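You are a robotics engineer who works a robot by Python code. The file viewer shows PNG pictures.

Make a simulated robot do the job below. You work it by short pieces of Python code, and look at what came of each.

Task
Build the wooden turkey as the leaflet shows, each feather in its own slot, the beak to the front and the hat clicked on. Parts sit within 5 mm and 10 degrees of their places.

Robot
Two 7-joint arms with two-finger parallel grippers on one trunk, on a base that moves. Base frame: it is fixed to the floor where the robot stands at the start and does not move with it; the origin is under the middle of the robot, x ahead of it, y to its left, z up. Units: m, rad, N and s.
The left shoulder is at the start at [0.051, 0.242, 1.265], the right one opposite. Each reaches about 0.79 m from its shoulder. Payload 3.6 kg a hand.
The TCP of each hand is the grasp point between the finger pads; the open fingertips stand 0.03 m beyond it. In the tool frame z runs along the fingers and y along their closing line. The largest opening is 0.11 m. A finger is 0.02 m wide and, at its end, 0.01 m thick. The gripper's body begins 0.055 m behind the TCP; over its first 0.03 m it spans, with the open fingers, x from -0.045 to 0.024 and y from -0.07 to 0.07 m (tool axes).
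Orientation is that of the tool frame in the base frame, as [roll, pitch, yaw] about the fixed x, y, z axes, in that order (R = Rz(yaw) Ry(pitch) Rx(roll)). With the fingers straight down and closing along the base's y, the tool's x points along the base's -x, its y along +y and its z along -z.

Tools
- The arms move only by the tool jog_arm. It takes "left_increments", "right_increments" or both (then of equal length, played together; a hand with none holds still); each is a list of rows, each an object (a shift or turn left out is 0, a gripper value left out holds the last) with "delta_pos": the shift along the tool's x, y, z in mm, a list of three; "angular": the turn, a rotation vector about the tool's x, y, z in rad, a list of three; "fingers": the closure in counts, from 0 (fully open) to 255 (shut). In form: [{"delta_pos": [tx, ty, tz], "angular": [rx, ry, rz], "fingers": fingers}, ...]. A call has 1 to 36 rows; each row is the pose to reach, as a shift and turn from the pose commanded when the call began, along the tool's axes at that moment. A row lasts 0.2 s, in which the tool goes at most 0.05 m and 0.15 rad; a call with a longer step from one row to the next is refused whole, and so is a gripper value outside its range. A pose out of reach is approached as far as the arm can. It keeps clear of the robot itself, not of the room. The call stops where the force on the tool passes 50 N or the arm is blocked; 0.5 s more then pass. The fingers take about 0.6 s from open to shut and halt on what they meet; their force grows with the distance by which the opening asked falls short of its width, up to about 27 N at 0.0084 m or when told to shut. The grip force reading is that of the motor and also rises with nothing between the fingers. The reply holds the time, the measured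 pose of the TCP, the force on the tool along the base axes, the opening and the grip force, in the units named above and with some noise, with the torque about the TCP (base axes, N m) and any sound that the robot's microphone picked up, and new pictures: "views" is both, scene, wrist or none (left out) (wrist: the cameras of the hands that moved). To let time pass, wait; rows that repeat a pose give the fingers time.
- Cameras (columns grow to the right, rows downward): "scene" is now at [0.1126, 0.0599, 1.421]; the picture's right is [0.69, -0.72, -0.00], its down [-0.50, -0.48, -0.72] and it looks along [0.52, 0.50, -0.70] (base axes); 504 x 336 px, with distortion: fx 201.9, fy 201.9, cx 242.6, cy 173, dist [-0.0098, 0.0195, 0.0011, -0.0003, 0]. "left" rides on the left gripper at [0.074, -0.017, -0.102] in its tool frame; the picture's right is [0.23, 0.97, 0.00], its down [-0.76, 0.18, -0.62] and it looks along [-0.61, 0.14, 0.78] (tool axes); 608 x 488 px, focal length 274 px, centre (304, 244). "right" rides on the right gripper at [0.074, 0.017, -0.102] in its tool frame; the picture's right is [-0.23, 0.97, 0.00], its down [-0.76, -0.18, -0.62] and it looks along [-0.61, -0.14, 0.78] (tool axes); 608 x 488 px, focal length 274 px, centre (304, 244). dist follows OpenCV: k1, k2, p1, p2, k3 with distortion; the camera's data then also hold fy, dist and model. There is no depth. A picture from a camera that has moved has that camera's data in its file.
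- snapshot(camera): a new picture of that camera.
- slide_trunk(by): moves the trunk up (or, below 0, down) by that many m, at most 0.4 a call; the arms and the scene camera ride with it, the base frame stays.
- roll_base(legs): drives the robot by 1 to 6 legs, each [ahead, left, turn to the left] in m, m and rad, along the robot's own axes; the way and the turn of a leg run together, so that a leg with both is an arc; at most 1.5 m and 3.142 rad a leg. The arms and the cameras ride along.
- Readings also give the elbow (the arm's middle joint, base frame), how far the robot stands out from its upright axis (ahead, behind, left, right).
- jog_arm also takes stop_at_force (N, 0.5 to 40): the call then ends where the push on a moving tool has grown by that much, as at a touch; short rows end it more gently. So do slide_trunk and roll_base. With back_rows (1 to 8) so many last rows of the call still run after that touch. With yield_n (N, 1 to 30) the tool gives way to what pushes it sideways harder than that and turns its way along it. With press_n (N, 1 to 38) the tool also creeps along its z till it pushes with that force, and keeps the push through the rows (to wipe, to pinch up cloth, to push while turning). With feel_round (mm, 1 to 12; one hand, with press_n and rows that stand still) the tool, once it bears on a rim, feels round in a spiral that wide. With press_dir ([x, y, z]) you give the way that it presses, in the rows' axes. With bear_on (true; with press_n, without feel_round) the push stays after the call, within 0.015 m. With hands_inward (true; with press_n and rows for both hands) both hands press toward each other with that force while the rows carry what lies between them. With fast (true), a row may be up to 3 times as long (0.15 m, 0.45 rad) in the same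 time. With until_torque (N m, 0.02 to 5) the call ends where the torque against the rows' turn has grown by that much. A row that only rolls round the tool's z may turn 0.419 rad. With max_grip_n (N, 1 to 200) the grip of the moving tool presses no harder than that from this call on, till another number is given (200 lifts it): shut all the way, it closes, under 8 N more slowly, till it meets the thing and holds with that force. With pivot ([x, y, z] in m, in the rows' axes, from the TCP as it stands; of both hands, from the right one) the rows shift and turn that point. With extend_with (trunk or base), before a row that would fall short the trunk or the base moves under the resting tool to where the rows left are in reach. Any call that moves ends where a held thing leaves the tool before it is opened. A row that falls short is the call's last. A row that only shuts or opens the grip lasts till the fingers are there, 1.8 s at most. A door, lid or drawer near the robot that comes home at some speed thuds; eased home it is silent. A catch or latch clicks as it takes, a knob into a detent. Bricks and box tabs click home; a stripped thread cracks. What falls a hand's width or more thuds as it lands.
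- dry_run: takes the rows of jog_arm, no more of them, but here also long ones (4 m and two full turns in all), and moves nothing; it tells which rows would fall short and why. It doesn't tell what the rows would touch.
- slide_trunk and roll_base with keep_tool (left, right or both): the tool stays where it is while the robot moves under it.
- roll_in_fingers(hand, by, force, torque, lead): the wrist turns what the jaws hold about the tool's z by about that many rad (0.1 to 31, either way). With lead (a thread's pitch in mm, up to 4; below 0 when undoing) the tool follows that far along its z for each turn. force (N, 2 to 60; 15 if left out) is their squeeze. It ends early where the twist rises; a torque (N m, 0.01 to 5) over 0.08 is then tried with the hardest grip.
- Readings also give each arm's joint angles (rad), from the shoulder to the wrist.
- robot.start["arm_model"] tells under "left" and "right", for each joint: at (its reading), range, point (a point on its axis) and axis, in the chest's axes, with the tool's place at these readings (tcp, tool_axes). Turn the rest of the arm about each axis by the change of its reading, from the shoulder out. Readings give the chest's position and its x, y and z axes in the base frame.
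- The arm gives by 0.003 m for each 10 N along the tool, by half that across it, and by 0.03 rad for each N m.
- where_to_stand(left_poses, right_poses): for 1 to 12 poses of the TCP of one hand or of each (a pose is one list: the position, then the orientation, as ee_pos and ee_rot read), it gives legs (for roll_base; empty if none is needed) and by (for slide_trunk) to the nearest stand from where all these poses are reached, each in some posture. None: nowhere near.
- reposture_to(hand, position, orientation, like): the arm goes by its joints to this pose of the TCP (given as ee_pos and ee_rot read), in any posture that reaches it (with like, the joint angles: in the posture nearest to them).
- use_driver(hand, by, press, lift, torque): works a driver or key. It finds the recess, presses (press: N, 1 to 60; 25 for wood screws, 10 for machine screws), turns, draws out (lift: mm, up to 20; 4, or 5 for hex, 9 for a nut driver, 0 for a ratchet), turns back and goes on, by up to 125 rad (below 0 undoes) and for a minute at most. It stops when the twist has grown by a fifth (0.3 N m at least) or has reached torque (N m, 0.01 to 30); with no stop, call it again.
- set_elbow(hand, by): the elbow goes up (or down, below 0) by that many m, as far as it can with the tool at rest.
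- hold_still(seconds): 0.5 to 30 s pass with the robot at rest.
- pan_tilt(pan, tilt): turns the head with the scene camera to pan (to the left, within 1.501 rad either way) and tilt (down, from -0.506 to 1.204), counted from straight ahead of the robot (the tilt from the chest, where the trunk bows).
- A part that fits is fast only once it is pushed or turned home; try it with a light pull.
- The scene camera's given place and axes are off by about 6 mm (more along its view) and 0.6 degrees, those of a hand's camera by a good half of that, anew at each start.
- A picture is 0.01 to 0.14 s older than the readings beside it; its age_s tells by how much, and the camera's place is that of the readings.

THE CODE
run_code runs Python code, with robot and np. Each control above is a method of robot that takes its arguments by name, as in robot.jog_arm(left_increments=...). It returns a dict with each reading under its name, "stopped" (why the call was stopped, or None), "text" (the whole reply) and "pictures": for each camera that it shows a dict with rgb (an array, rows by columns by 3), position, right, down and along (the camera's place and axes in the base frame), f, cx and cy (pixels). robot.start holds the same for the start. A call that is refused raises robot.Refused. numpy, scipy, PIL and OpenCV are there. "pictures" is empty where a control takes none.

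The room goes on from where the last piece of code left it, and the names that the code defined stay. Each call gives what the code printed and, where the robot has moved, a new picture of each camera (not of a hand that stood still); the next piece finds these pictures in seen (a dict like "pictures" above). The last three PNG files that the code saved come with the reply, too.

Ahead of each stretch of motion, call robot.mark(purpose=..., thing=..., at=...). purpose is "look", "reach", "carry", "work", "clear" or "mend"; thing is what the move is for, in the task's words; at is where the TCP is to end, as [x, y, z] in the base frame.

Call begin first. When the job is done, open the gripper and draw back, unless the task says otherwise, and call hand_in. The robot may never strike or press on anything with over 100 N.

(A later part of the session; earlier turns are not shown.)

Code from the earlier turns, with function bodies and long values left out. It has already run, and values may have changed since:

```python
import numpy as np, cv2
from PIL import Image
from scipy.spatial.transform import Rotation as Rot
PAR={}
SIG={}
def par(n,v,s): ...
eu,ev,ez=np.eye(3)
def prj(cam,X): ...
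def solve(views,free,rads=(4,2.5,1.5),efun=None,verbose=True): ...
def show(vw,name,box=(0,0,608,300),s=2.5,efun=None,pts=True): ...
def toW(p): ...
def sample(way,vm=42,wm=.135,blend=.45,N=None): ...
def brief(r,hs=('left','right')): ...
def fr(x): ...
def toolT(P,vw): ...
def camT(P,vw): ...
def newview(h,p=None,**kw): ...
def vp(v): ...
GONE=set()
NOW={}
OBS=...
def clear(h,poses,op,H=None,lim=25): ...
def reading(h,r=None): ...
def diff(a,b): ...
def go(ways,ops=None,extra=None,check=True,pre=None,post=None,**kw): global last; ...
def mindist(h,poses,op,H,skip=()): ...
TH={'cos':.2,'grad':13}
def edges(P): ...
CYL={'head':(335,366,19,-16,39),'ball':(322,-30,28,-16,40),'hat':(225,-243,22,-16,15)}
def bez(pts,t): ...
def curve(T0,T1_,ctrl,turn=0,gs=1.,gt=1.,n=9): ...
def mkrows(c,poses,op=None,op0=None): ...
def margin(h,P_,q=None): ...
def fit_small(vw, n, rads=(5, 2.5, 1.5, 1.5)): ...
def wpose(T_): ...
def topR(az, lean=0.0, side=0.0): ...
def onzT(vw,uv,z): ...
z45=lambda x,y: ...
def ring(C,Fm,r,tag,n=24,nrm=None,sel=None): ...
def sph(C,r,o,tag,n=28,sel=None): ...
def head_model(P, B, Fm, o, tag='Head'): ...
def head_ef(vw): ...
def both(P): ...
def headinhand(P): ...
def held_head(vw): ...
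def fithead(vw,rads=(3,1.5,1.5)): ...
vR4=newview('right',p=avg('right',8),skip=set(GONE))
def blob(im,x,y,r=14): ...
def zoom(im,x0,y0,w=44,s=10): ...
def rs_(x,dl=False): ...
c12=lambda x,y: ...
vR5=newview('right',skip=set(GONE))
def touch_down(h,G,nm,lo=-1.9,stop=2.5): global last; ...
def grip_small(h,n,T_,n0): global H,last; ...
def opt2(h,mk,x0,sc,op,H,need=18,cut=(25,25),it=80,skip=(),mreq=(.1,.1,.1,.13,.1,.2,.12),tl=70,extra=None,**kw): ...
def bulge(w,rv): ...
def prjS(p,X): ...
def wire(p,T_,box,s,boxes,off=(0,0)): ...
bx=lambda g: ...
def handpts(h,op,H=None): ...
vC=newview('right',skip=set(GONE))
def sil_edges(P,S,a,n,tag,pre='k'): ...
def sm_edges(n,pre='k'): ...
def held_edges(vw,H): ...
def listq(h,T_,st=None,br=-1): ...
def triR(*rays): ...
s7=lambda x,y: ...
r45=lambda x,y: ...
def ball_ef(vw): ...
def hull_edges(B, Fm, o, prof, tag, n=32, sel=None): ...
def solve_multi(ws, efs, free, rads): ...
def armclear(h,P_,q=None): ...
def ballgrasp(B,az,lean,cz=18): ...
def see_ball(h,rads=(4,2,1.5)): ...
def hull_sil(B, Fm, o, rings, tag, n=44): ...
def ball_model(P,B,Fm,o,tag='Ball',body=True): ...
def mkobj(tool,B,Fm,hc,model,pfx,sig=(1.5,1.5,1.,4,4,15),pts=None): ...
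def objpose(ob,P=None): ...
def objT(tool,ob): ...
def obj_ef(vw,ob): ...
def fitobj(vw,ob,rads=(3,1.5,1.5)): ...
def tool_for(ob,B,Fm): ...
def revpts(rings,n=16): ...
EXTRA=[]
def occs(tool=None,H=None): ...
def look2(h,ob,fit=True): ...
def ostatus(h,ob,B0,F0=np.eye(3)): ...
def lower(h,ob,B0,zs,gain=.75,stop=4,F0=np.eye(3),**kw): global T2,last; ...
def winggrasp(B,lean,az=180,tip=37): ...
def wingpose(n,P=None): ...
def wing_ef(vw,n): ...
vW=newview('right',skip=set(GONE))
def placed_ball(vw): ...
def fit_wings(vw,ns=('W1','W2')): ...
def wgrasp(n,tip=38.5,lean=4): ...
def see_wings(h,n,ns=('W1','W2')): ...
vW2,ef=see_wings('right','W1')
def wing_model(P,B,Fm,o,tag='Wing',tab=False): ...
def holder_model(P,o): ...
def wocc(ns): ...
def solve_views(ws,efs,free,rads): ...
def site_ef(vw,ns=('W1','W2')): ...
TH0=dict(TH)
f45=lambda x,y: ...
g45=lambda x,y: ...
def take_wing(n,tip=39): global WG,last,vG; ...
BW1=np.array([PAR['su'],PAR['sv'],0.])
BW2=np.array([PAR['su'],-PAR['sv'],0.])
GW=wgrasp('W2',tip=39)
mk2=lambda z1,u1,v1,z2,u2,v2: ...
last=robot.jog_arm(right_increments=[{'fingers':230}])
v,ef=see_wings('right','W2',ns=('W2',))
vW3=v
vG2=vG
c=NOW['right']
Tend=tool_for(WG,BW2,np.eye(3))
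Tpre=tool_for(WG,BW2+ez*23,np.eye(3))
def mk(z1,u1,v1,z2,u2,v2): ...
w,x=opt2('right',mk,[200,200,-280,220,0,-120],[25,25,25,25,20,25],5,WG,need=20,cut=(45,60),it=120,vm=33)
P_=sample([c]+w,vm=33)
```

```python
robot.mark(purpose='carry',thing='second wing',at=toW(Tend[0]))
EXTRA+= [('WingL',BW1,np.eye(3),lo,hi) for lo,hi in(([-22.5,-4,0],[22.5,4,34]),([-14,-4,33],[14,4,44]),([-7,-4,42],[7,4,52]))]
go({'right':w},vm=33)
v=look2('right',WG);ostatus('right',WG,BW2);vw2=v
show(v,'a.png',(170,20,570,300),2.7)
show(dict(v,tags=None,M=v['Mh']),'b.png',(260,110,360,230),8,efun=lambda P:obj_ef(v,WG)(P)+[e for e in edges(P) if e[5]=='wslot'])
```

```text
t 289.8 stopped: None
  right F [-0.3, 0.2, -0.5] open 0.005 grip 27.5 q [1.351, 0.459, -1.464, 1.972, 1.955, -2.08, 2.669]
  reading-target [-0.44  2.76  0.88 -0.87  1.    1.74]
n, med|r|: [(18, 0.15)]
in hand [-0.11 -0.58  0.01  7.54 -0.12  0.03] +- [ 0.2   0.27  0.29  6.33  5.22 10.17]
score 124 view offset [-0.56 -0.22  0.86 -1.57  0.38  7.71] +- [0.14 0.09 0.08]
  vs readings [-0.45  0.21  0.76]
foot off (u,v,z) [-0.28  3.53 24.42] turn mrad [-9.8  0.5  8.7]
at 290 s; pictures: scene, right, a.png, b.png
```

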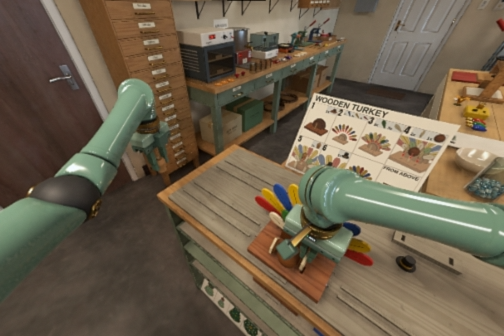

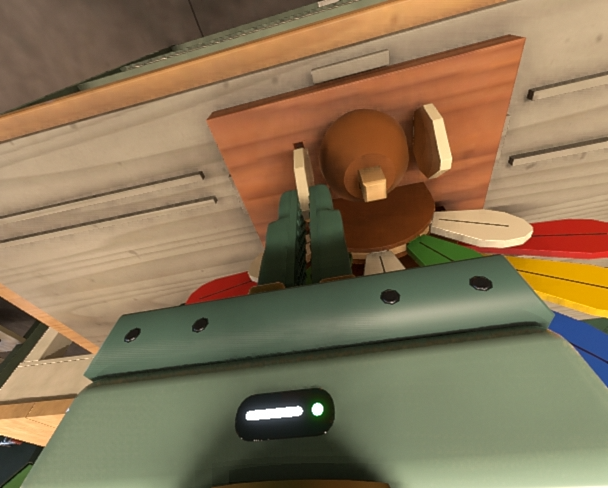

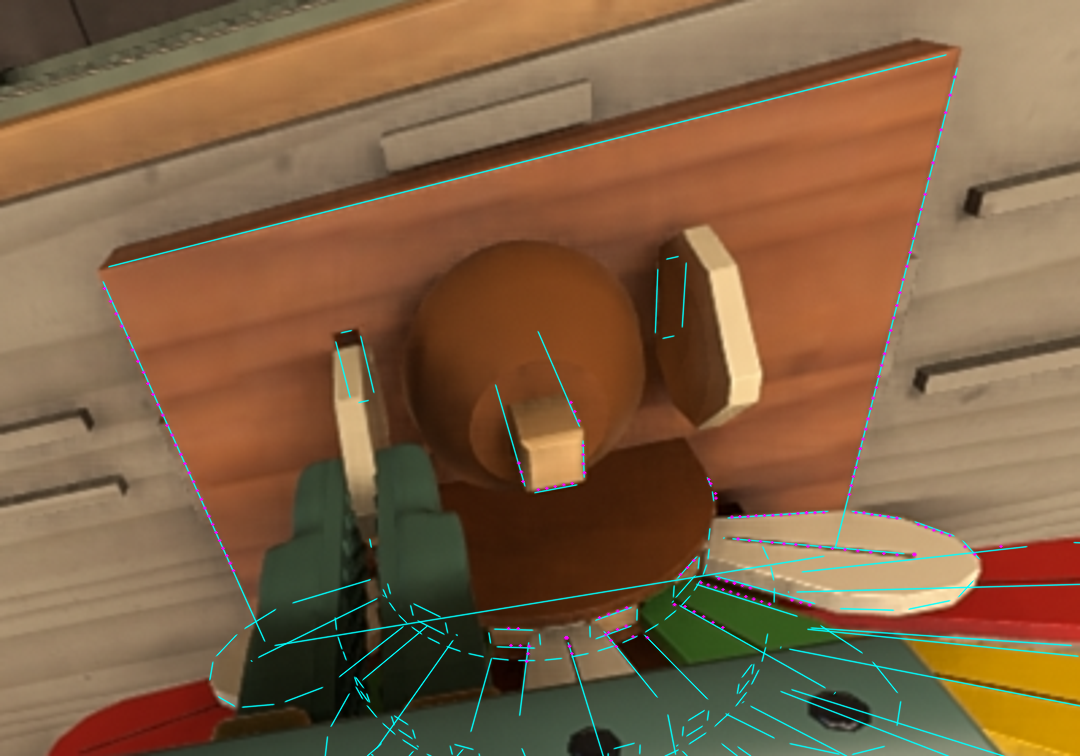

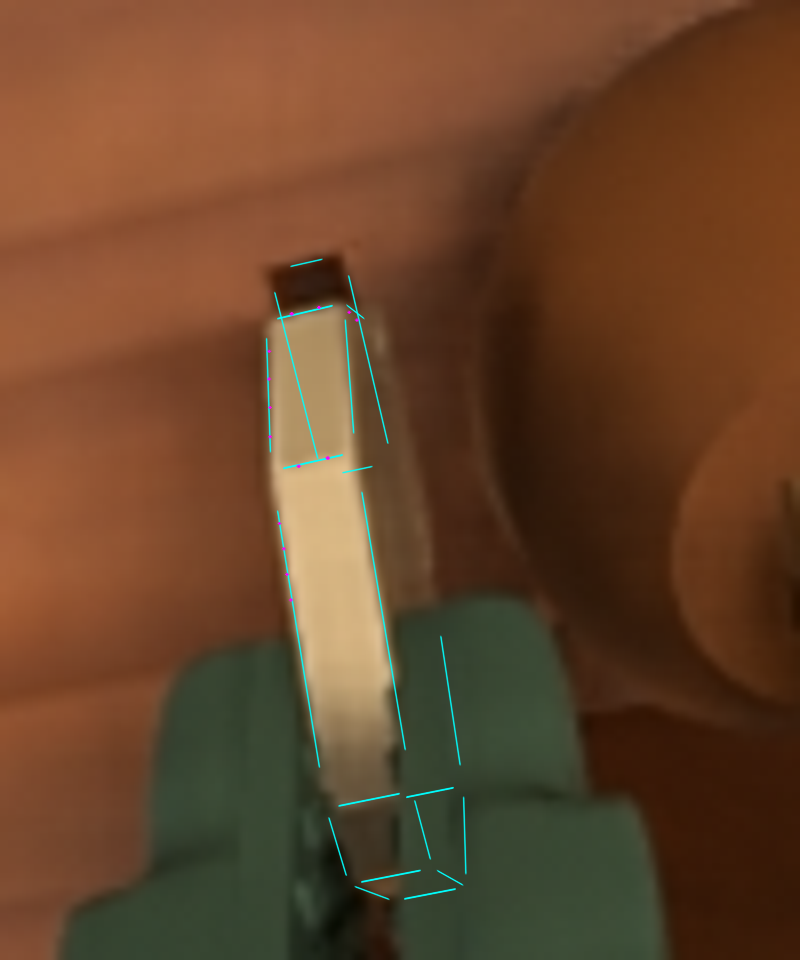

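```python
lower('right',WG,BW2+np.array([0,-.15,0]),[20.5,17],gain=.85)
v=look2('right',WG);ostatus('right',WG,BW2);vw2b=v
show(dict(v,tags=None,M=v['Mh']),'b.png',(260,110,360,230),8,efun=lambda P:obj_ef(v,WG)(P)+[e for e in edges(P) if e[5]=='wslot'])
```

```text
t 290.5 stopped: None
  right F [0.0, 0.4, 0.3] open 0.005 grip 27.1 q [1.325, 0.48, -1.463, 1.991, 1.916, -2.061, 2.663]
  F (u,v,z) [0.2 0.4 0.3] torque [0.01, -0.03, 0.02] 
n, med|r|: [(17, 0.08)]
in hand [-0.07 -0.38  0.01 11.64 -0.23  2.8 ] +- [ 0.2   0.28  0.29  6.35  5.2  10.17]
score 112 view offset [-2.03  1.23  0.6   1.14 -3.75  6.39] +- [0.17 0.11 0.08]
  vs readings [-1.52  1.33  0.44]
foot off (u,v,z) [-0.86 -0.1  16.86] turn mrad [ 6.9 -4.7 -0.6]
at 291 s; pictures: scene, right, b.png
```

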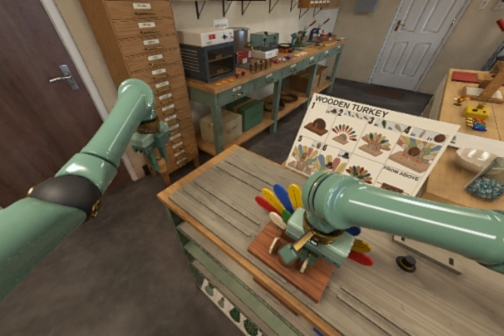

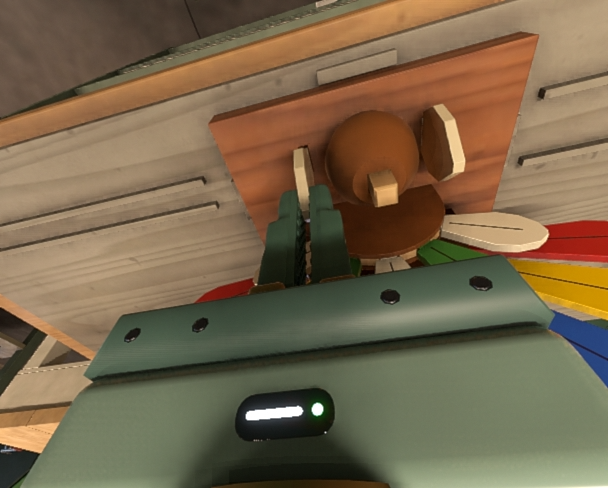

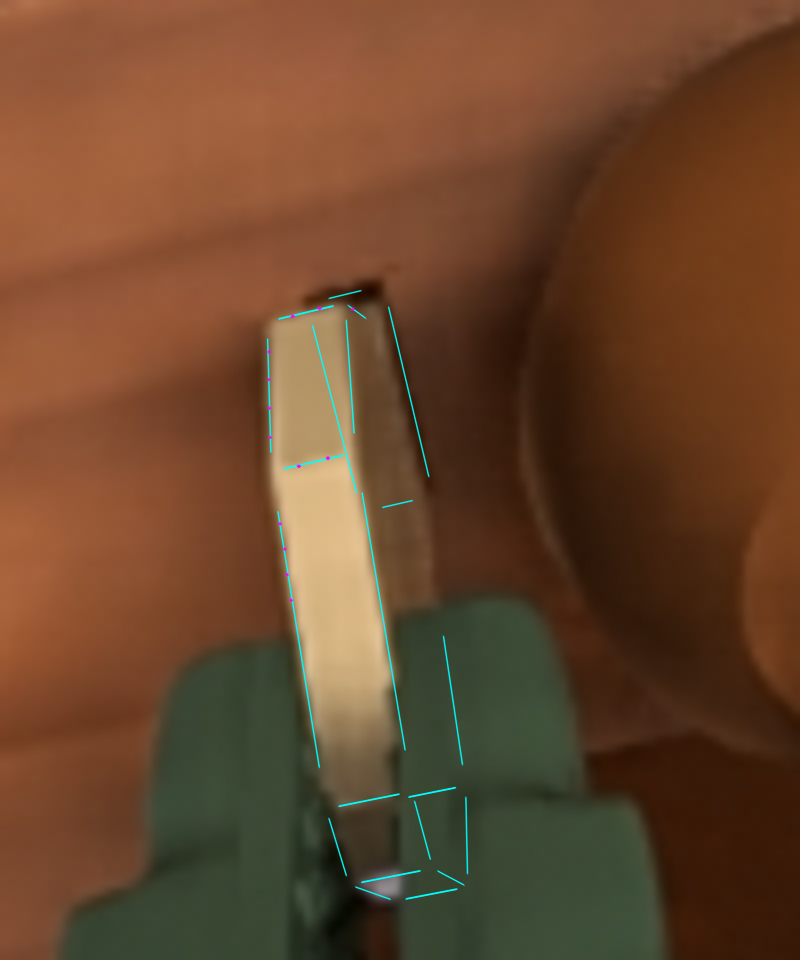

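```python
lower('right',WG,BW2+np.array([-.3,-.2,0]),[14.5,11,7,3.5,1,-.8],gain=.8)
v=look2('right',WG);ostatus('right',WG,BW2);vw2c=v
show(v,'a.png',(170,20,570,300),2.7)
```

```text
t 292.6 stopped: stopped in row 6 (right hand): the force on the tool changed by as much as was asked; the commanded pose now lies on the row's line, as far along as the tool got
  right F [-0.5, 0.1, 1.6] open 0.005 grip 26.6 q [1.29, 0.475, -1.47, 1.965, 1.873, -2.042, 2.63]
  F (u,v,z) [-0.4  0.3  1.6] torque [-0.07, 0.03, 0.01] 
n, med|r|: [(16, 0.06)]
in hand [-0.06 -0.37  0.01 12.4  -0.76  2.23] +- [ 0.2   0.3   0.29  6.93  5.28 10.16]
score 106 view offset [-1.72  1.63 -0.37  1.25 -1.86  4.69] +- [0.18 0.11 0.07]
  vs readings [-1.55  1.53 -0.35]
foot off (u,v,z) [-0.33 -0.29  0.97] turn mrad [ 2.   0.6 -1.8]
at 293 s; pictures: scene, right, a.png
```

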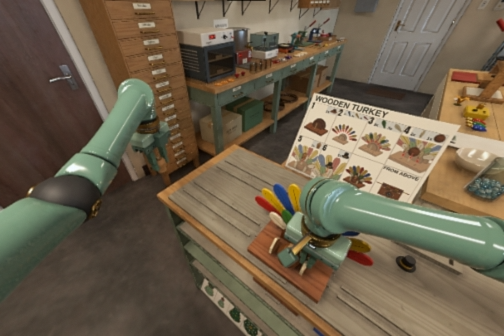

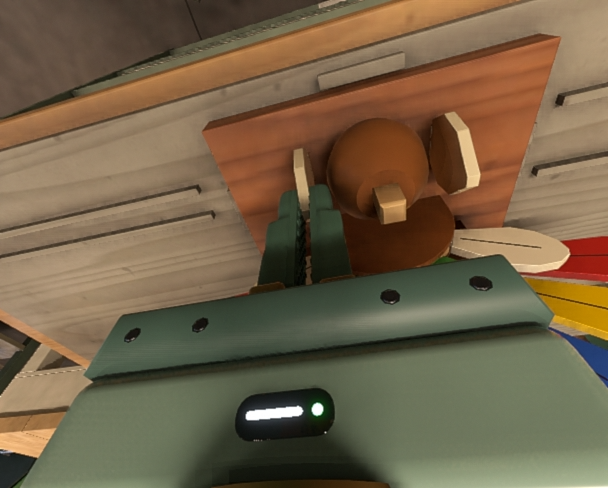

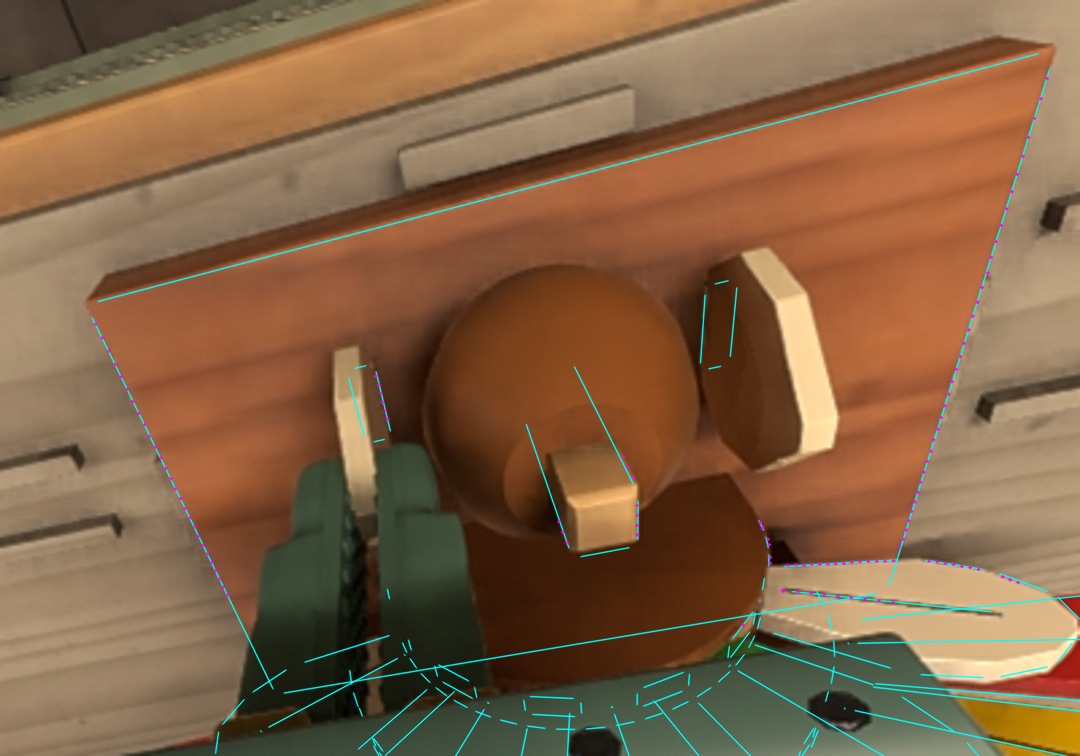

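```python
ims=[]
for nm in ['vW','vW2','vC','vR4','vR5','vW3','vG2','vw2']:
    vv=globals()[nm];cam=camT(PAR,vv);q=prj(cam,[np.array([226,-240,-2.])])[0];d=((np.array([226,-240,-2.])-cam[0])@cam[1])[2];print(nm,q.round(0),round(d))
    if d>0 and -20<q[0]<630 and -20<q[1]<500:
        r=int(274*36/d);ims.append(Image.fromarray(vv['p']['rgb']).crop((int(q[0]-r),int(q[1]-r),int(q[0]+r),int(q[1]+r))).resize((380,380),Image.BICUBIC))
W_=Image.new('RGB',(380*4,380*2))
for i,im in enumerate(ims): W_.paste(im,(380*(i%4),380*(i//4)))
W_=W_.point(lambda x:int(255*(x/255)**.65));W_.save('a.png')
```

```text
vW [252.  44.] 168
vW2 [238.  51.] 142
vC [495.  97.] 140
vR4 [46. 81.] 251
vR5 [254. 142.] 262
vW3 [441.  -8.] 131
vG2 [442.  -6.] 128
vw2 [186. 320.] 359
at 293 s; pictures: a.png
```

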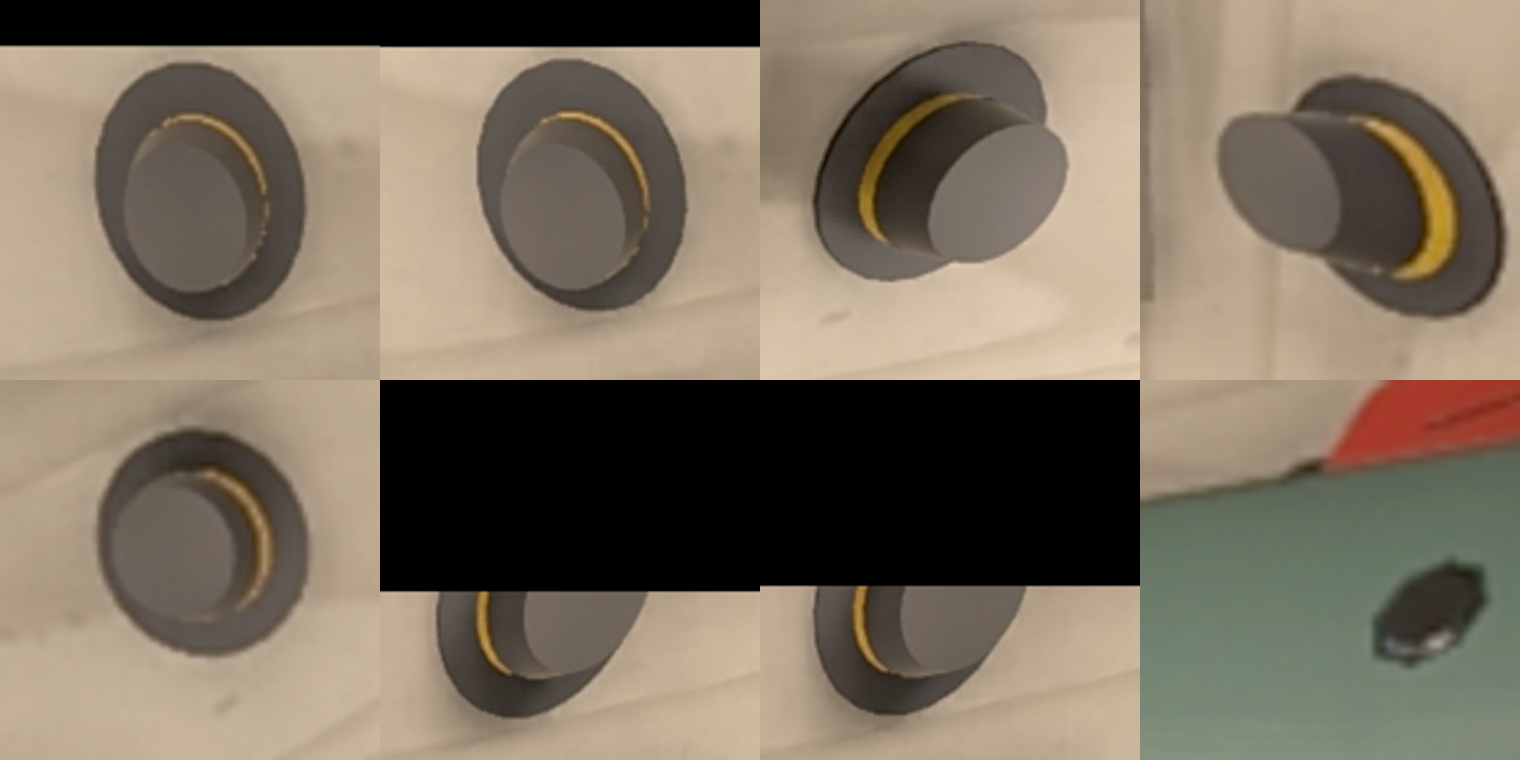

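```python
for k,m_,s_ in [('Ju',228,5),('Jv',-238.5,5),('Jz',-16,.3),('JR',20,2),('Jt',2.5,1),('Jr0',13.3,2),('Jr1',11,2),('Jh',25,4),('Jb',7,2)]: par(k,m_,s_)
def hat_model(P,B,Fm,o,tag='Hat'):
    z=Fm[:,2];ol=(o-B)@Fm
    def hid(X,hmin):
        x=(X-B)@Fm;t=np.linspace(0,1,30);d=ol-x
        if d[2]<=1e-3: return False
        hs=hmin+(P['Jh']-hmin)*t;Y=x+d*((hs-x[2])/d[2])[:,None];return bool((np.hypot(Y[:,0],Y[:,1])<np.interp(hs,[P['Jt'],P['Jh']],[P['Jr0'],P['Jr1']])+.8).any())
    def off(e,c_): return e[:2]+('none',)+e[3:] if c_ else e
    E=ring(B+z*P['Jh'],Fm,P['Jr1'],tag,24)
    dv=ol[:2]/np.linalg.norm(ol[:2])
    for h_,r_ in((P['Jt'],P['JR']),(0,P['JR'])):
        for e in ring(B+z*h_,Fm,r_,tag,32):
            m=((e[0]+e[1])/2-B)@Fm;fc=(ol[:2]-m[:2])@m[:2]/r_
            E.append(off(e,(fc>0 if h_>0 else fc<=0) or hid((e[0]+e[1])/2,P['Jt'])))
    for h_ in(P['Jt'],P['Jb']):
        for e in ring(B+z*h_,Fm,P['Jr0'],tag,24):
            m=((e[0]+e[1])/2-B)@Fm;E.append(off(e,(ol[:2]-m[:2])@m[:2]/P['Jr0']<.35*np.linalg.norm(ol-m)))
    return E
def hat_ef(vw): return lambda P:hat_model(P,np.array([P['Ju'],P['Jv'],P['Jz']]),np.eye(3),camT(P,vw)[0])
```

```text
at 293 s; pictures: none, as the robot has not moved
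```

```python
TH['grad']=7
hv_=[dict(x,occ=[],skip=()) for x in (vW,vW2,vC,vR4,vR5,vW3,vG2)]
SAVE=dict(PAR)
fr=['Ju','Jv','Jz','JR','Jt','Jr0','Jr1','Jh','Jb']
for x in hv_[2:5]:
    for k in vp(x)[:3]: SIG[k]=(PAR[k],1.);fr.append(k)
w2,ef=solve_multi(hv_,[hat_ef(x) for x in hv_],fr,(6,4,2.5,1.5,1.5))
W_=Image.new('RGB',(380*4,380*2))
for i,x in enumerate(w2):
    cam=camT(PAR,x);C=np.array([PAR['Ju'],PAR['Jv'],-4.]);q=prj(cam,[C])[0];d=((C-cam[0])@cam[1])[2];r=int(274*30/d);q=q.astype(int)
    show(x,'t.png',(q[0]-r,q[1]-r,q[0]+r,q[1]+r),380/(2*r),efun=lambda P:[e for e in ef(P) if e[2]!='none']);W_.paste(Image.open('t.png'),(380*(i%4),380*(i//4)))
import os;os.remove('t.png')
W_.point(lambda x:int(255*(x/255)**.7)).save('a.png')
```

```text
n, med|r|: [(104, 0.12), (109, 0.15), (116, 0.13), (114, 0.12), (110, 0.11), (48, 0.2), (48, 0.15)]
{'Ju': (228.8, 0.02), 'Jv': (-241.32, 0.02), 'Jz': (-17.07, 0.12), 'JR': (20.89, 0.02), 'Jt': (2.31, 0.16), 'Jr0': (9.86, 0.09), 'Jr1': (11.07, 0.01), 'Jh': (25.41, 0.11), 'Jb': (3.48, 0.24)}
at 293 s; pictures: a.png
```

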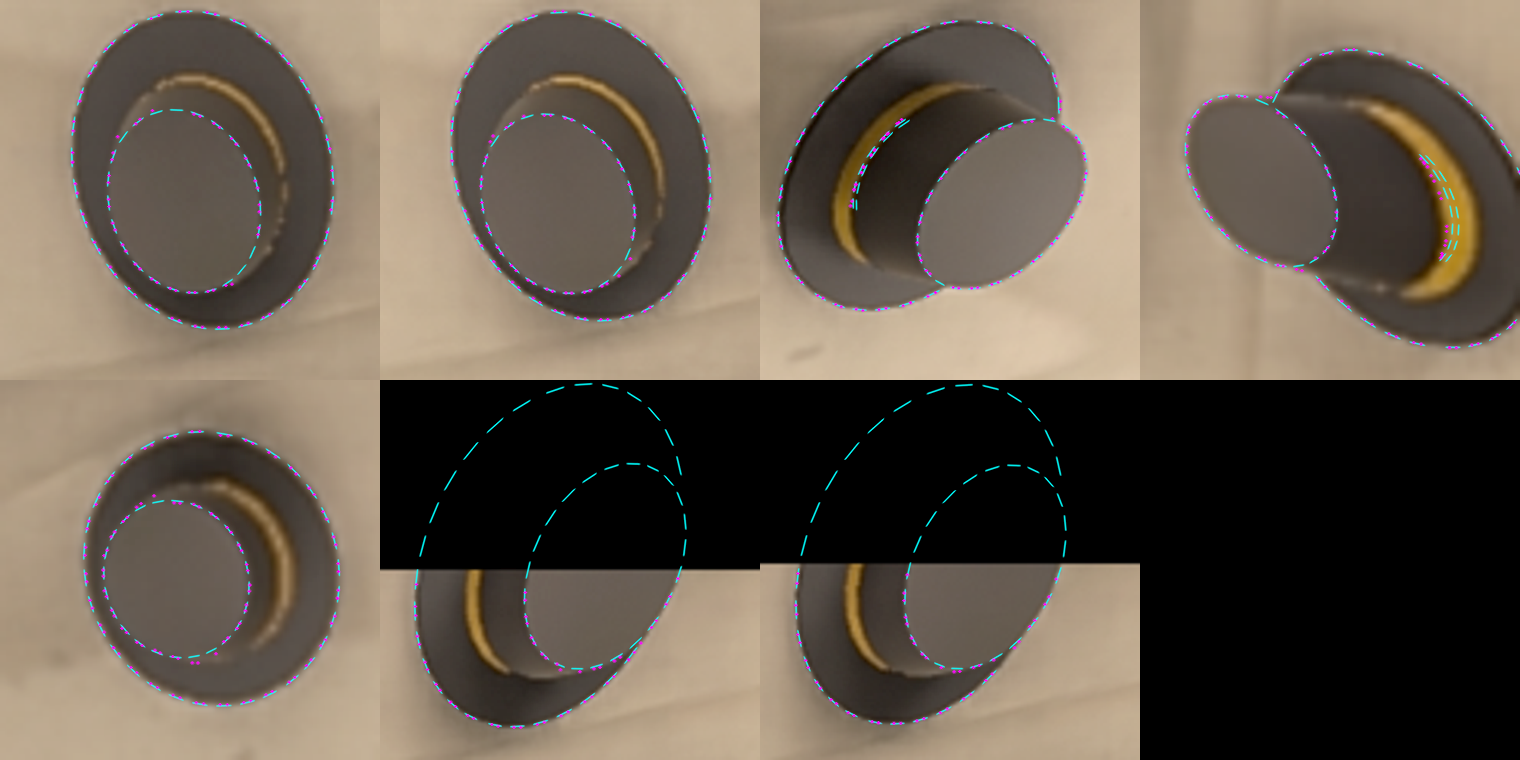

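```python
par('Jr0',14,.5);par('Jb',7.5,1);par('Jt',2.5,.5);par('Jr2',13.8,.6)
def hat_model(P,B,Fm,o,tag='Hat'):
    z=Fm[:,2];ol=(o-B)@Fm
    def hid(X,hmin):
        x=(X-B)@Fm;t=np.linspace(0,1,30);d=ol-x
        if d[2]<=1e-3: return False
        hs=hmin+(P['Jh']-hmin)*t;Y=x+d*((hs-x[2])/d[2])[:,None];return bool((np.hypot(Y[:,0],Y[:,1])<np.interp(hs,[P['Jt'],P['Jh']],[P['Jr0'],P['Jr1']])+.8).any())
    def off(e,c_): return e[:2]+('none',)+e[3:] if c_ else e
    E=ring(B+z*P['Jh'],Fm,P['Jr1'],tag,24)
    for h_,r_ in((P['Jt'],P['JR']),(0,P['JR'])):
        for e in ring(B+z*h_,Fm,r_,tag,32):
            m=((e[0]+e[1])/2-B)@Fm;fc=(ol[:2]-m[:2])@m[:2]/r_
            E.append(off(e,(fc>0 if h_>0 else fc<=0) or hid((e[0]+e[1])/2,P['Jt'])))
    for h_,r_ in((P['Jt'],P['Jr0']),(P['Jb'],P['Jr2'])):
        for e in ring(B+z*h_,Fm,r_,tag,24):
            m=((e[0]+e[1])/2-B)@Fm;E.append(off(e,(ol[:2]-m[:2])@m[:2]/r_<.25*np.linalg.norm(ol-m)))
    return E
w2,ef=solve_multi(hv_,[hat_ef(x) for x in hv_],fr+['Jr2'],(1.5,1.5,1.5))
W_=Image.new('RGB',(380*4,380*2))
for i,x in enumerate(w2):
    cam=camT(PAR,x);C=np.array([PAR['Ju'],PAR['Jv'],-4.]);q=prj(cam,[C])[0];d=((C-cam[0])@cam[1])[2];r=int(274*30/d);q=q.astype(int)
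    show(x,'t.png',(q[0]-r,q[1]-r,q[0]+r,q[1]+r),380/(2*r),efun=lambda P:[e for e in ef(P) if e[2]!='none']);W_.paste(Image.open('t.png'),(380*(i%4),380*(i//4)))
os.remove('t.png')
W_.point(lambda x:int(255*(x/255)**.7)).save('a.png')
print([(round(PAR[k]-SAVE[k],1)) for k in fr[9:]])
```

```text
n, med|r|: [(104, 0.12), (109, 0.16), (127, 0.11), (130, 0.1), (110, 0.11), (52, 0.22), (54, 0.15)]
{'Ju': (228.8, 0.02), 'Jv': (-241.32, 0.02), 'Jz': (-17.12, 0.11), 'JR': (20.89, 0.02), 'Jt': (2.39, 0.15), 'Jr0': (12.84, 0.06), 'Jr1': (11.07, 0.01), 'Jh': (25.46, 0.11), 'Jb': (3.78, 0.26), 'Jr2': (13.43, 0.12)}
[1.5, 0.8, -0.5, 0.7, -1.1, 2.6, -0.7, -1.9, 2.4]
at 293 s; pictures: a.png
```

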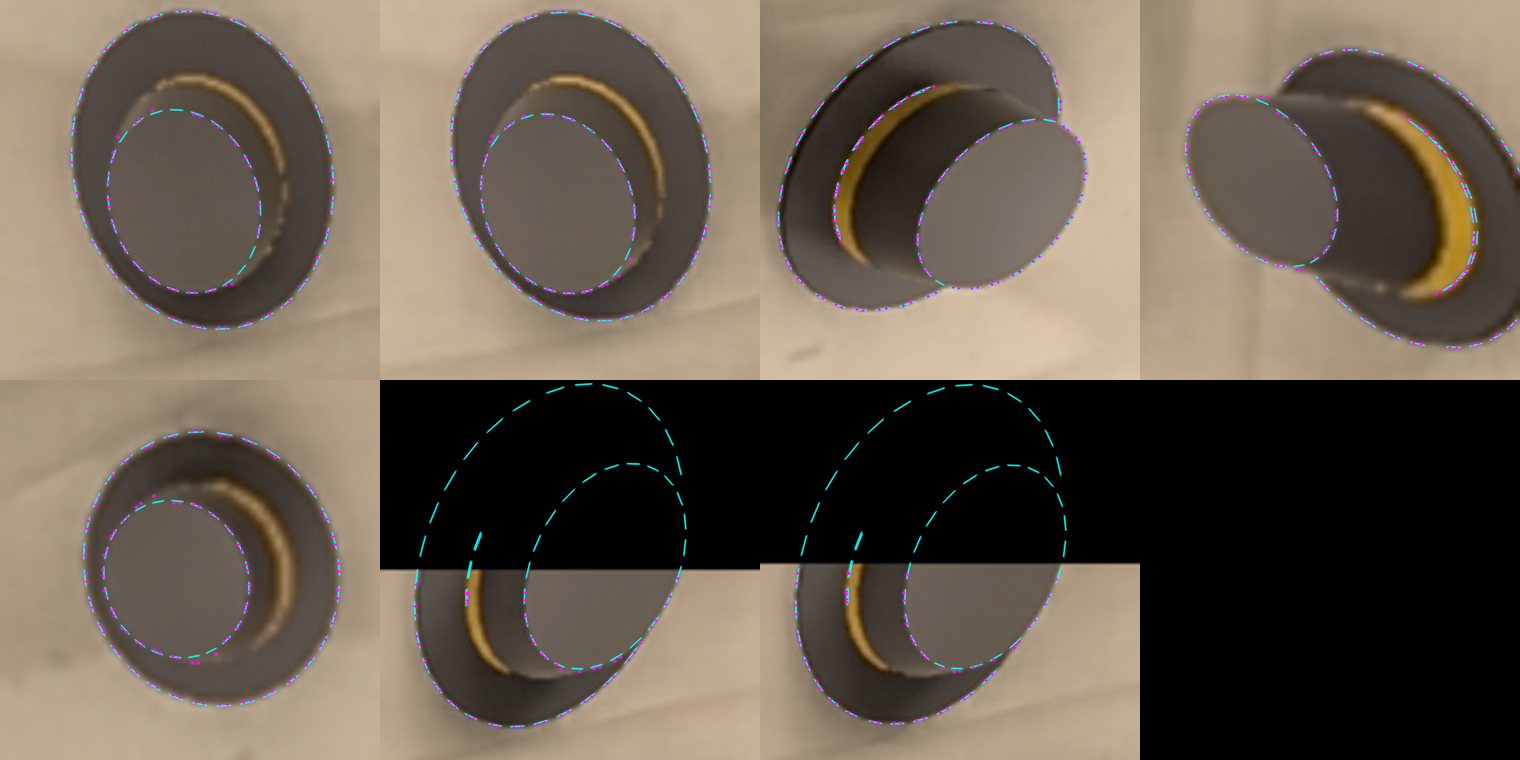

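```python
par('Jb',7.6,.3);par('Jr2',12.7,.3);PAR['Jr0']=12.95
CYL['hat']=(PAR['Ju'],PAR['Jv'],21,-17,-14.5);CYL['hat2']=(PAR['Ju'],PAR['Jv'],13,-17,8.5)
HB=np.array([PAR['Ju'],PAR['Jv'],PAR['Jz']])
def hatgrasp(tip,az=180): Rm=topR(az,0);return HB+ez*(tip+30),Rm
c=NOW['right'];clear('right',[c],11,None)
Gp=hatgrasp(12);GH=hatgrasp(3.6);listq('right',GH);print();listq('right',(np.array([40,0,130.]),topR(180,0)))
def mk(z1,u1,v1,z2,u2,v2):
    return [(c[0]+ez*22+np.array([0,-.5,0]),c[1])]+curve((c[0]+ez*34+np.array([0,-2,0]),c[1]),(Gp[0]+ez*32,Gp[1]),[np.array([u1,v1,z1]),np.array([u2,v2,z2])])+[Gp]
w,x=opt2('right',mk,[130,10,-130,120,170,-240],[15,15,25,20,25,25],44,None,need=20,cut=(55,38),it=100,vm=36)
P_=sample([c]+w,vm=36);clear('right',P_[:2],11,None);clear('right',P_[2:],44,None);print(armclear('right',P_));print(np.array([p[0] for p in P_]).round(0).tolist())
```

```text
clear: finger-body2 2.7@0, finger-body3 4.8@0, finger-body4 10.7@0, finger-body 13.2@0, finger-post 16.2@0, body-f+0 24.5@0 / 1
    [1.88, -0.3, 2.42, 1.6, -1.59, -0.93, -0.38] 0.1 [40.0, -140.0, 401.0]
    [0.77, -0.32, 0.75, 1.6, 0.24, -2.43, 0.64] 0.08 [-45.0, -178.0, 136.0]
    [0.67, -0.2, 0.56, 1.6, 0.6, -2.64, 0.95] 0.21 [-44.0, -215.0, 113.0]
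    [1.91, 0.79, -2.49, 1.6, 2.05, -0.99, 1.37] 0.08 [105.0, -426.0, 392.0]
    [1.73, 0.91, -2.17, 1.6, 1.94, -1.2, 1.47] 0.39 [99.0, -453.0, 355.0]
    [1.45, 0.98, -1.76, 1.6, 1.85, -1.44, 1.54] 0.8 [87.0, -471.0, 310.0]
    [1.2, 0.98, -1.41, 1.6, 1.8, -1.63, 1.58] 0.91 [76.0, -478.0, 273.0]
    [0.93, 0.92, -1.02, 1.6, 1.75, -1.85, 1.63] 0.91 [60.0, -475.0, 230.0]
    [0.69, 0.77, -0.6, 1.6, 1.69, -2.16, 1.67] 0.71 [36.0, -455.0, 176.0]
    [0.57, 0.57, -0.29, 1.6, 1.63, -2.46, 1.7] 0.4 [12.0, -418.0, 132.0]
    [0.53, 0.33, -0.02, 1.6, 1.55, -2.76, 1.71] 0.1 [-12.0, -364.0, 102.0]

    [2.26, 0.04, -2.41, 1.81, 2.43, -0.9, 1.93] 0.15 [43.0, -214.0, 515.0]
    [2.01, 0.24, -2.1, 1.81, 2.19, -1.27, 2.23] 0.46 [91.0, -254.0, 450.0]
    [1.64, 0.36, -1.67, 1.81, 2.08, -1.78, 2.48] 0.52 [112.0, -279.0, 349.0]
    [1.33, 0.33, -1.31, 1.81, 2.1, -2.24, 2.68] 0.32 [98.0, -278.0, 266.0]
    [1.16, 0.27, -1.1, 1.81, 2.19, -2.58, 2.86] 0.14 [78.0, -269.0, 220.0]
99 tries
clear 20.4 length 387 rows 13 [134.17, 10.38, -179.41, 124.96, 170.64, -226.77] margins [1.59 0.88 1.1  0.28 0.83 0.79 0.32] end [ 1.06  0.98 -1.18  1.63  1.79 -1.77  1.63] every row is in reach
clear: finger-body4 12.6@0, finger-body3 15.1@0, finger-body2 18.9@0, finger-post 21.1@0 / 2
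clear: finger-hat2 9.0@9, finger-hat 9.4@10, finger-mat 10.9@10, finger-b-72 16.9@4, finger-b-54 19.8@3 / 11
(np.float64(72.0), 'b-18')
[[38.0, -42.0, 86.0], [37.0, -60.0, 107.0], [38.0, -93.0, 113.0], [47.0, -124.0, 118.0], [64.0, -152.0, 120.0], [87.0, -176.0, 119.0], [113.0, -195.0, 115.0], [141.0, -210.0, 107.0], [170.0, -223.0, 97.0], [198.0, -232.0, 82.0], [223.0, -240.0, 61.0], [229.0, -241.0, 38.0], [229.0, -241.0, 25.0]]
at 293 s; pictures: scene
```

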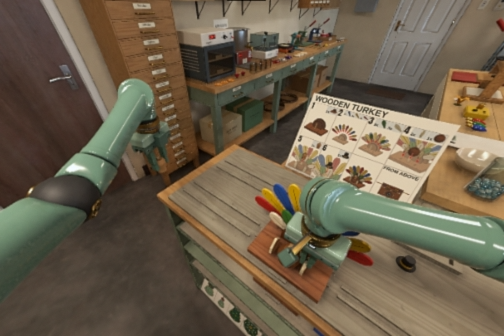

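```python
def mk(z1,u1,v1,z2,u2,v2):
    return [(c[0]+ez*28+np.array([0,-.3,0]),c[1])]+curve((c[0]+ez*46+np.array([0,-1,0]),c[1]),(Gp[0]+ez*34,Gp[1]),[np.array([u1,v1,z1]),np.array([u2,v2,z2])])+[Gp]
w=mk(140,5,-183,130,170,-232)
P_=sample([c]+w,vm=36);clear('right',P_[2:],44,None);print(np.array([p[0] for p in P_]).round(0).tolist())
assert mindist('right',P_[2:-4],44,None)>15
robot.mark(purpose='clear',thing='second wing',at=toW(c[0]+ez*28))
last=robot.jog_arm(right_increments=[{'fingers':230}]);brief(last,['right'])
assert last['right_opening']>.009
OBS['wingR']=([18,-45.5,0],[62,-38.5,51])
EXTRA+= [('WingR',BW2,np.eye(3),lo,hi) for lo,hi in(([-22.5,-4,0],[22.5,4,34]),([-14,-4,33],[14,4,44]),([-7,-4,42],[7,4,52]))]
robot.mark(purpose='reach',thing='hat',at=toW(GH[0]))
go({'right':w},{'right':(44,3)},vm=36)
def see_hat():
    v=newview('right',skip=set(GONE));v['tags']=None;v['occ']=[]
    for i,k in enumerate(vp(v)): SIG[k]=(0,2.5 if i<3 else 1.5)
    ef=lambda P:hat_ef(v)(P)+holder_model(P,camT(P,v)[0])
    sd=solve([v],vp(v),rads=(6,3,1.5,1.5),efun=ef);T_=NOW['right']=toolT(PAR,v);print('fingertip middle on the hat',(T_[0]+T_[1][:,2]*30-HB).round(2),'turn',(Rot.from_matrix(T_[1]@GH[1].T).as_rotvec()*1000).round(1),'+-',np.round([sd[k] for k in vp(v)[:3]],2));return v,ef
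v,ef=see_hat();vH1=v
show(v,'a.png',(180,80,440,300),4,efun=lambda P:[e for e in ef(P) if e[2]!='none'])
```

```text
clear: finger-hat2 9.0@9, finger-hat 9.4@10, finger-mat 10.9@10, finger-b-72 23.2@4 / 11
[[38.0, -42.0, 87.0], [37.0, -51.0, 117.0], [35.0, -85.0, 122.0], [42.0, -119.0, 126.0], [58.0, -150.0, 127.0], [81.0, -175.0, 126.0], [108.0, -196.0, 121.0], [137.0, -212.0, 113.0], [168.0, -225.0, 101.0], [197.0, -234.0, 86.0], [223.0, -240.0, 63.0], [229.0, -241.0, 38.0], [229.0, -241.0, 25.0]]
t 293.4 stopped: None
  right F [1.8, 0.3, 0.3] open 0.0109 grip 0.1 q [1.29, 0.478, -1.47, 1.965, 1.873, -2.04, 2.628]
t 296.5 stopped: None
  right F [-0.1, -0.8, 0.2] open 0.0439 grip 0.1 q [1.068, 0.993, -1.197, 1.639, 1.794, -1.756, 1.627]
  reading-target [ 1.26 -3.85 -0.85  2.59 -1.01 -8.14]
n, med|r|: [(132, 0.11)]
fingertip middle on the hat [ 0.46 -3.67 12.07] turn [ 1.8 -0.9 -7.9] +- [0.07 0.05 0.13]
at 296 s; pictures: scene, right, a.png
```

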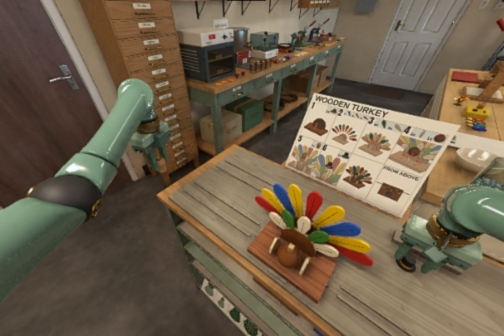

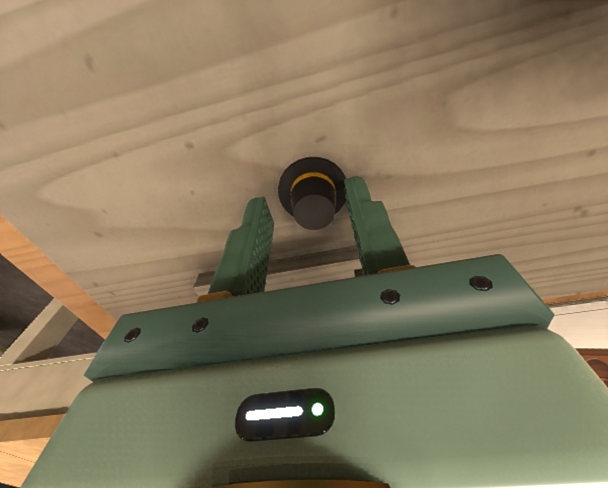

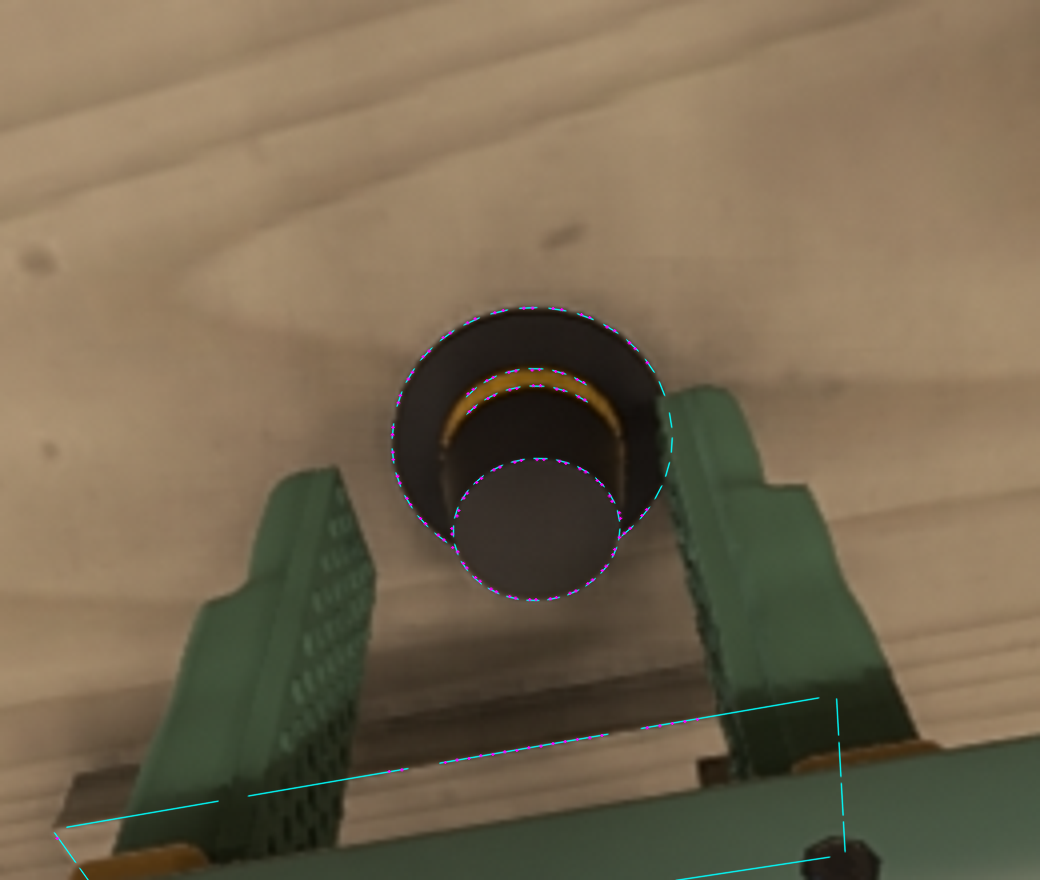

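```python
c=NOW['right'];G=hatgrasp(3.9);tgt=c[0]+(G[0]-c[0])*np.array([.9,.88,1.]);Gc=(tgt,G[1])
rows=mkrows(c,[(np.r_[tgt[:2],c[0][2]-3],G[1]),Gc],35,0)
last=robot.jog_arm(right_increments=rows,stop_at_force=4);brief(last,['right']);NOW['right']=Gc
v,ef=see_hat();vH2=v
show(v,'a.png',(230,120,390,260),6,efun=lambda P:[e for e in ef(P) if e[2]!='none'])
```

```text
t 297.2 stopped: None
  right F [-0.6, -0.4, -0.2] open 0.0348 grip 0.2 q [1.056, 0.981, -1.201, 1.628, 1.777, -1.742, 1.616]
n, med|r|: [(96, 0.13)]
fingertip middle on the hat [-1.17 -0.75  5.02] turn [ 2.  -0.6  1.3] +- [0.11 0.05 0.19]
at 297 s; pictures: scene, right, a.png
```

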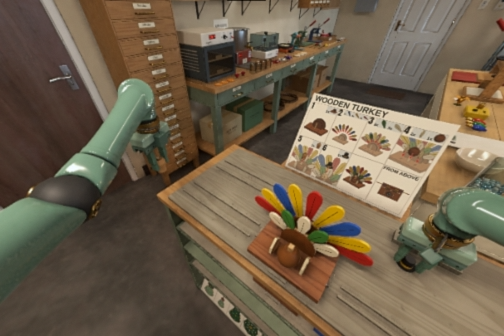

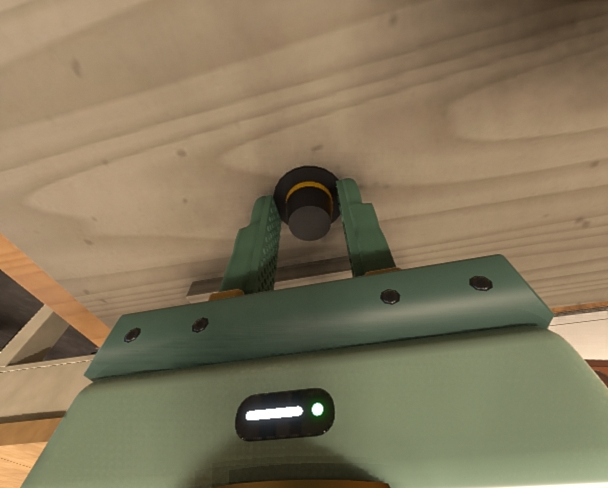

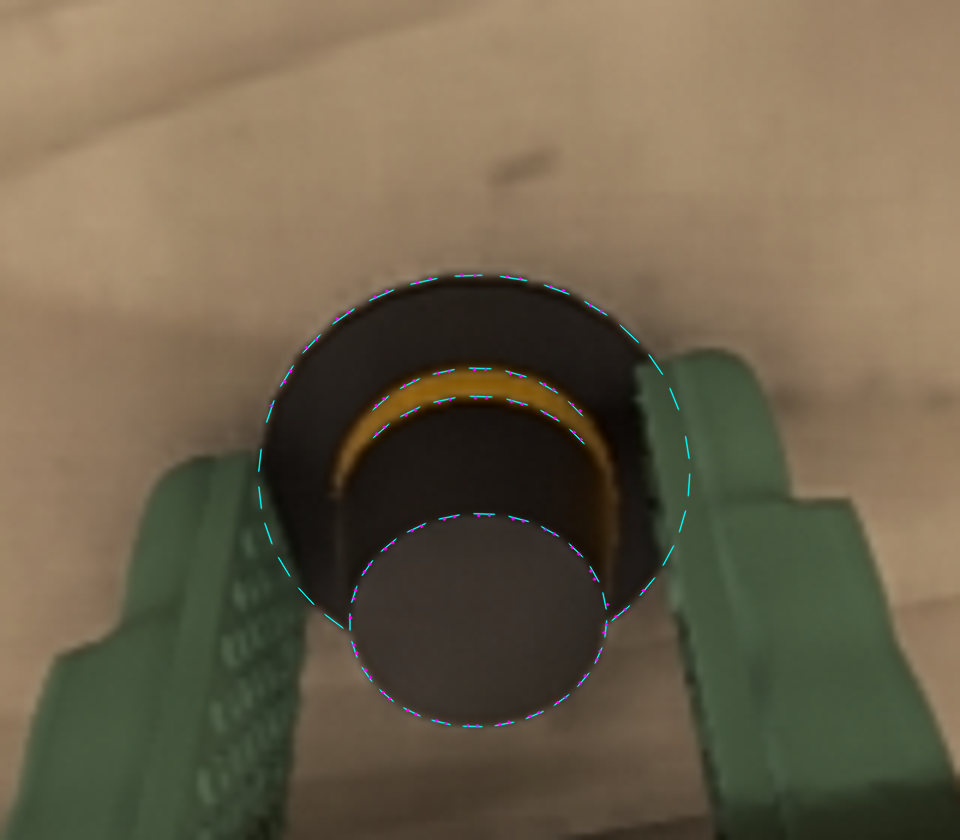

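```python
c=NOW['right'];Gc=(c[0]+np.array([.8,.6,-1.4]),c[1]);rows=mkrows(c,[Gc,Gc]);rows[1]['fingers']=255
last=robot.jog_arm(right_increments=rows);brief(last,['right']);NOW['right']=Gc
v,ef=see_hat();vH3=v
show(v,'a.png',(230,120,390,260),6,efun=lambda P:[e for e in ef(P) if e[2]!='none'])
print('seen vs commanded',diff(NOW['right'],Gc),'vs reading',diff(NOW['right'],reading('right')))
```

```text
t 297.9 stopped: None
  right F [0.6, -0.2, 2.5] open 0.0245 grip 26.7 q [1.056, 0.977, -1.201, 1.623, 1.773, -1.74, 1.614]
n, med|r|: [(76, 0.12)]
fingertip middle on the hat [-1.08  0.22  4.15] turn [ 0.6 -0.2  2.5] +- [0.13 0.05 0.22]
seen vs commanded [-0.7   0.41  0.53 -1.41  0.38  1.26] vs reading [-0.77  0.65  1.01  0.23  0.82  0.68]
at 298 s; pictures: scene, right, a.png
```

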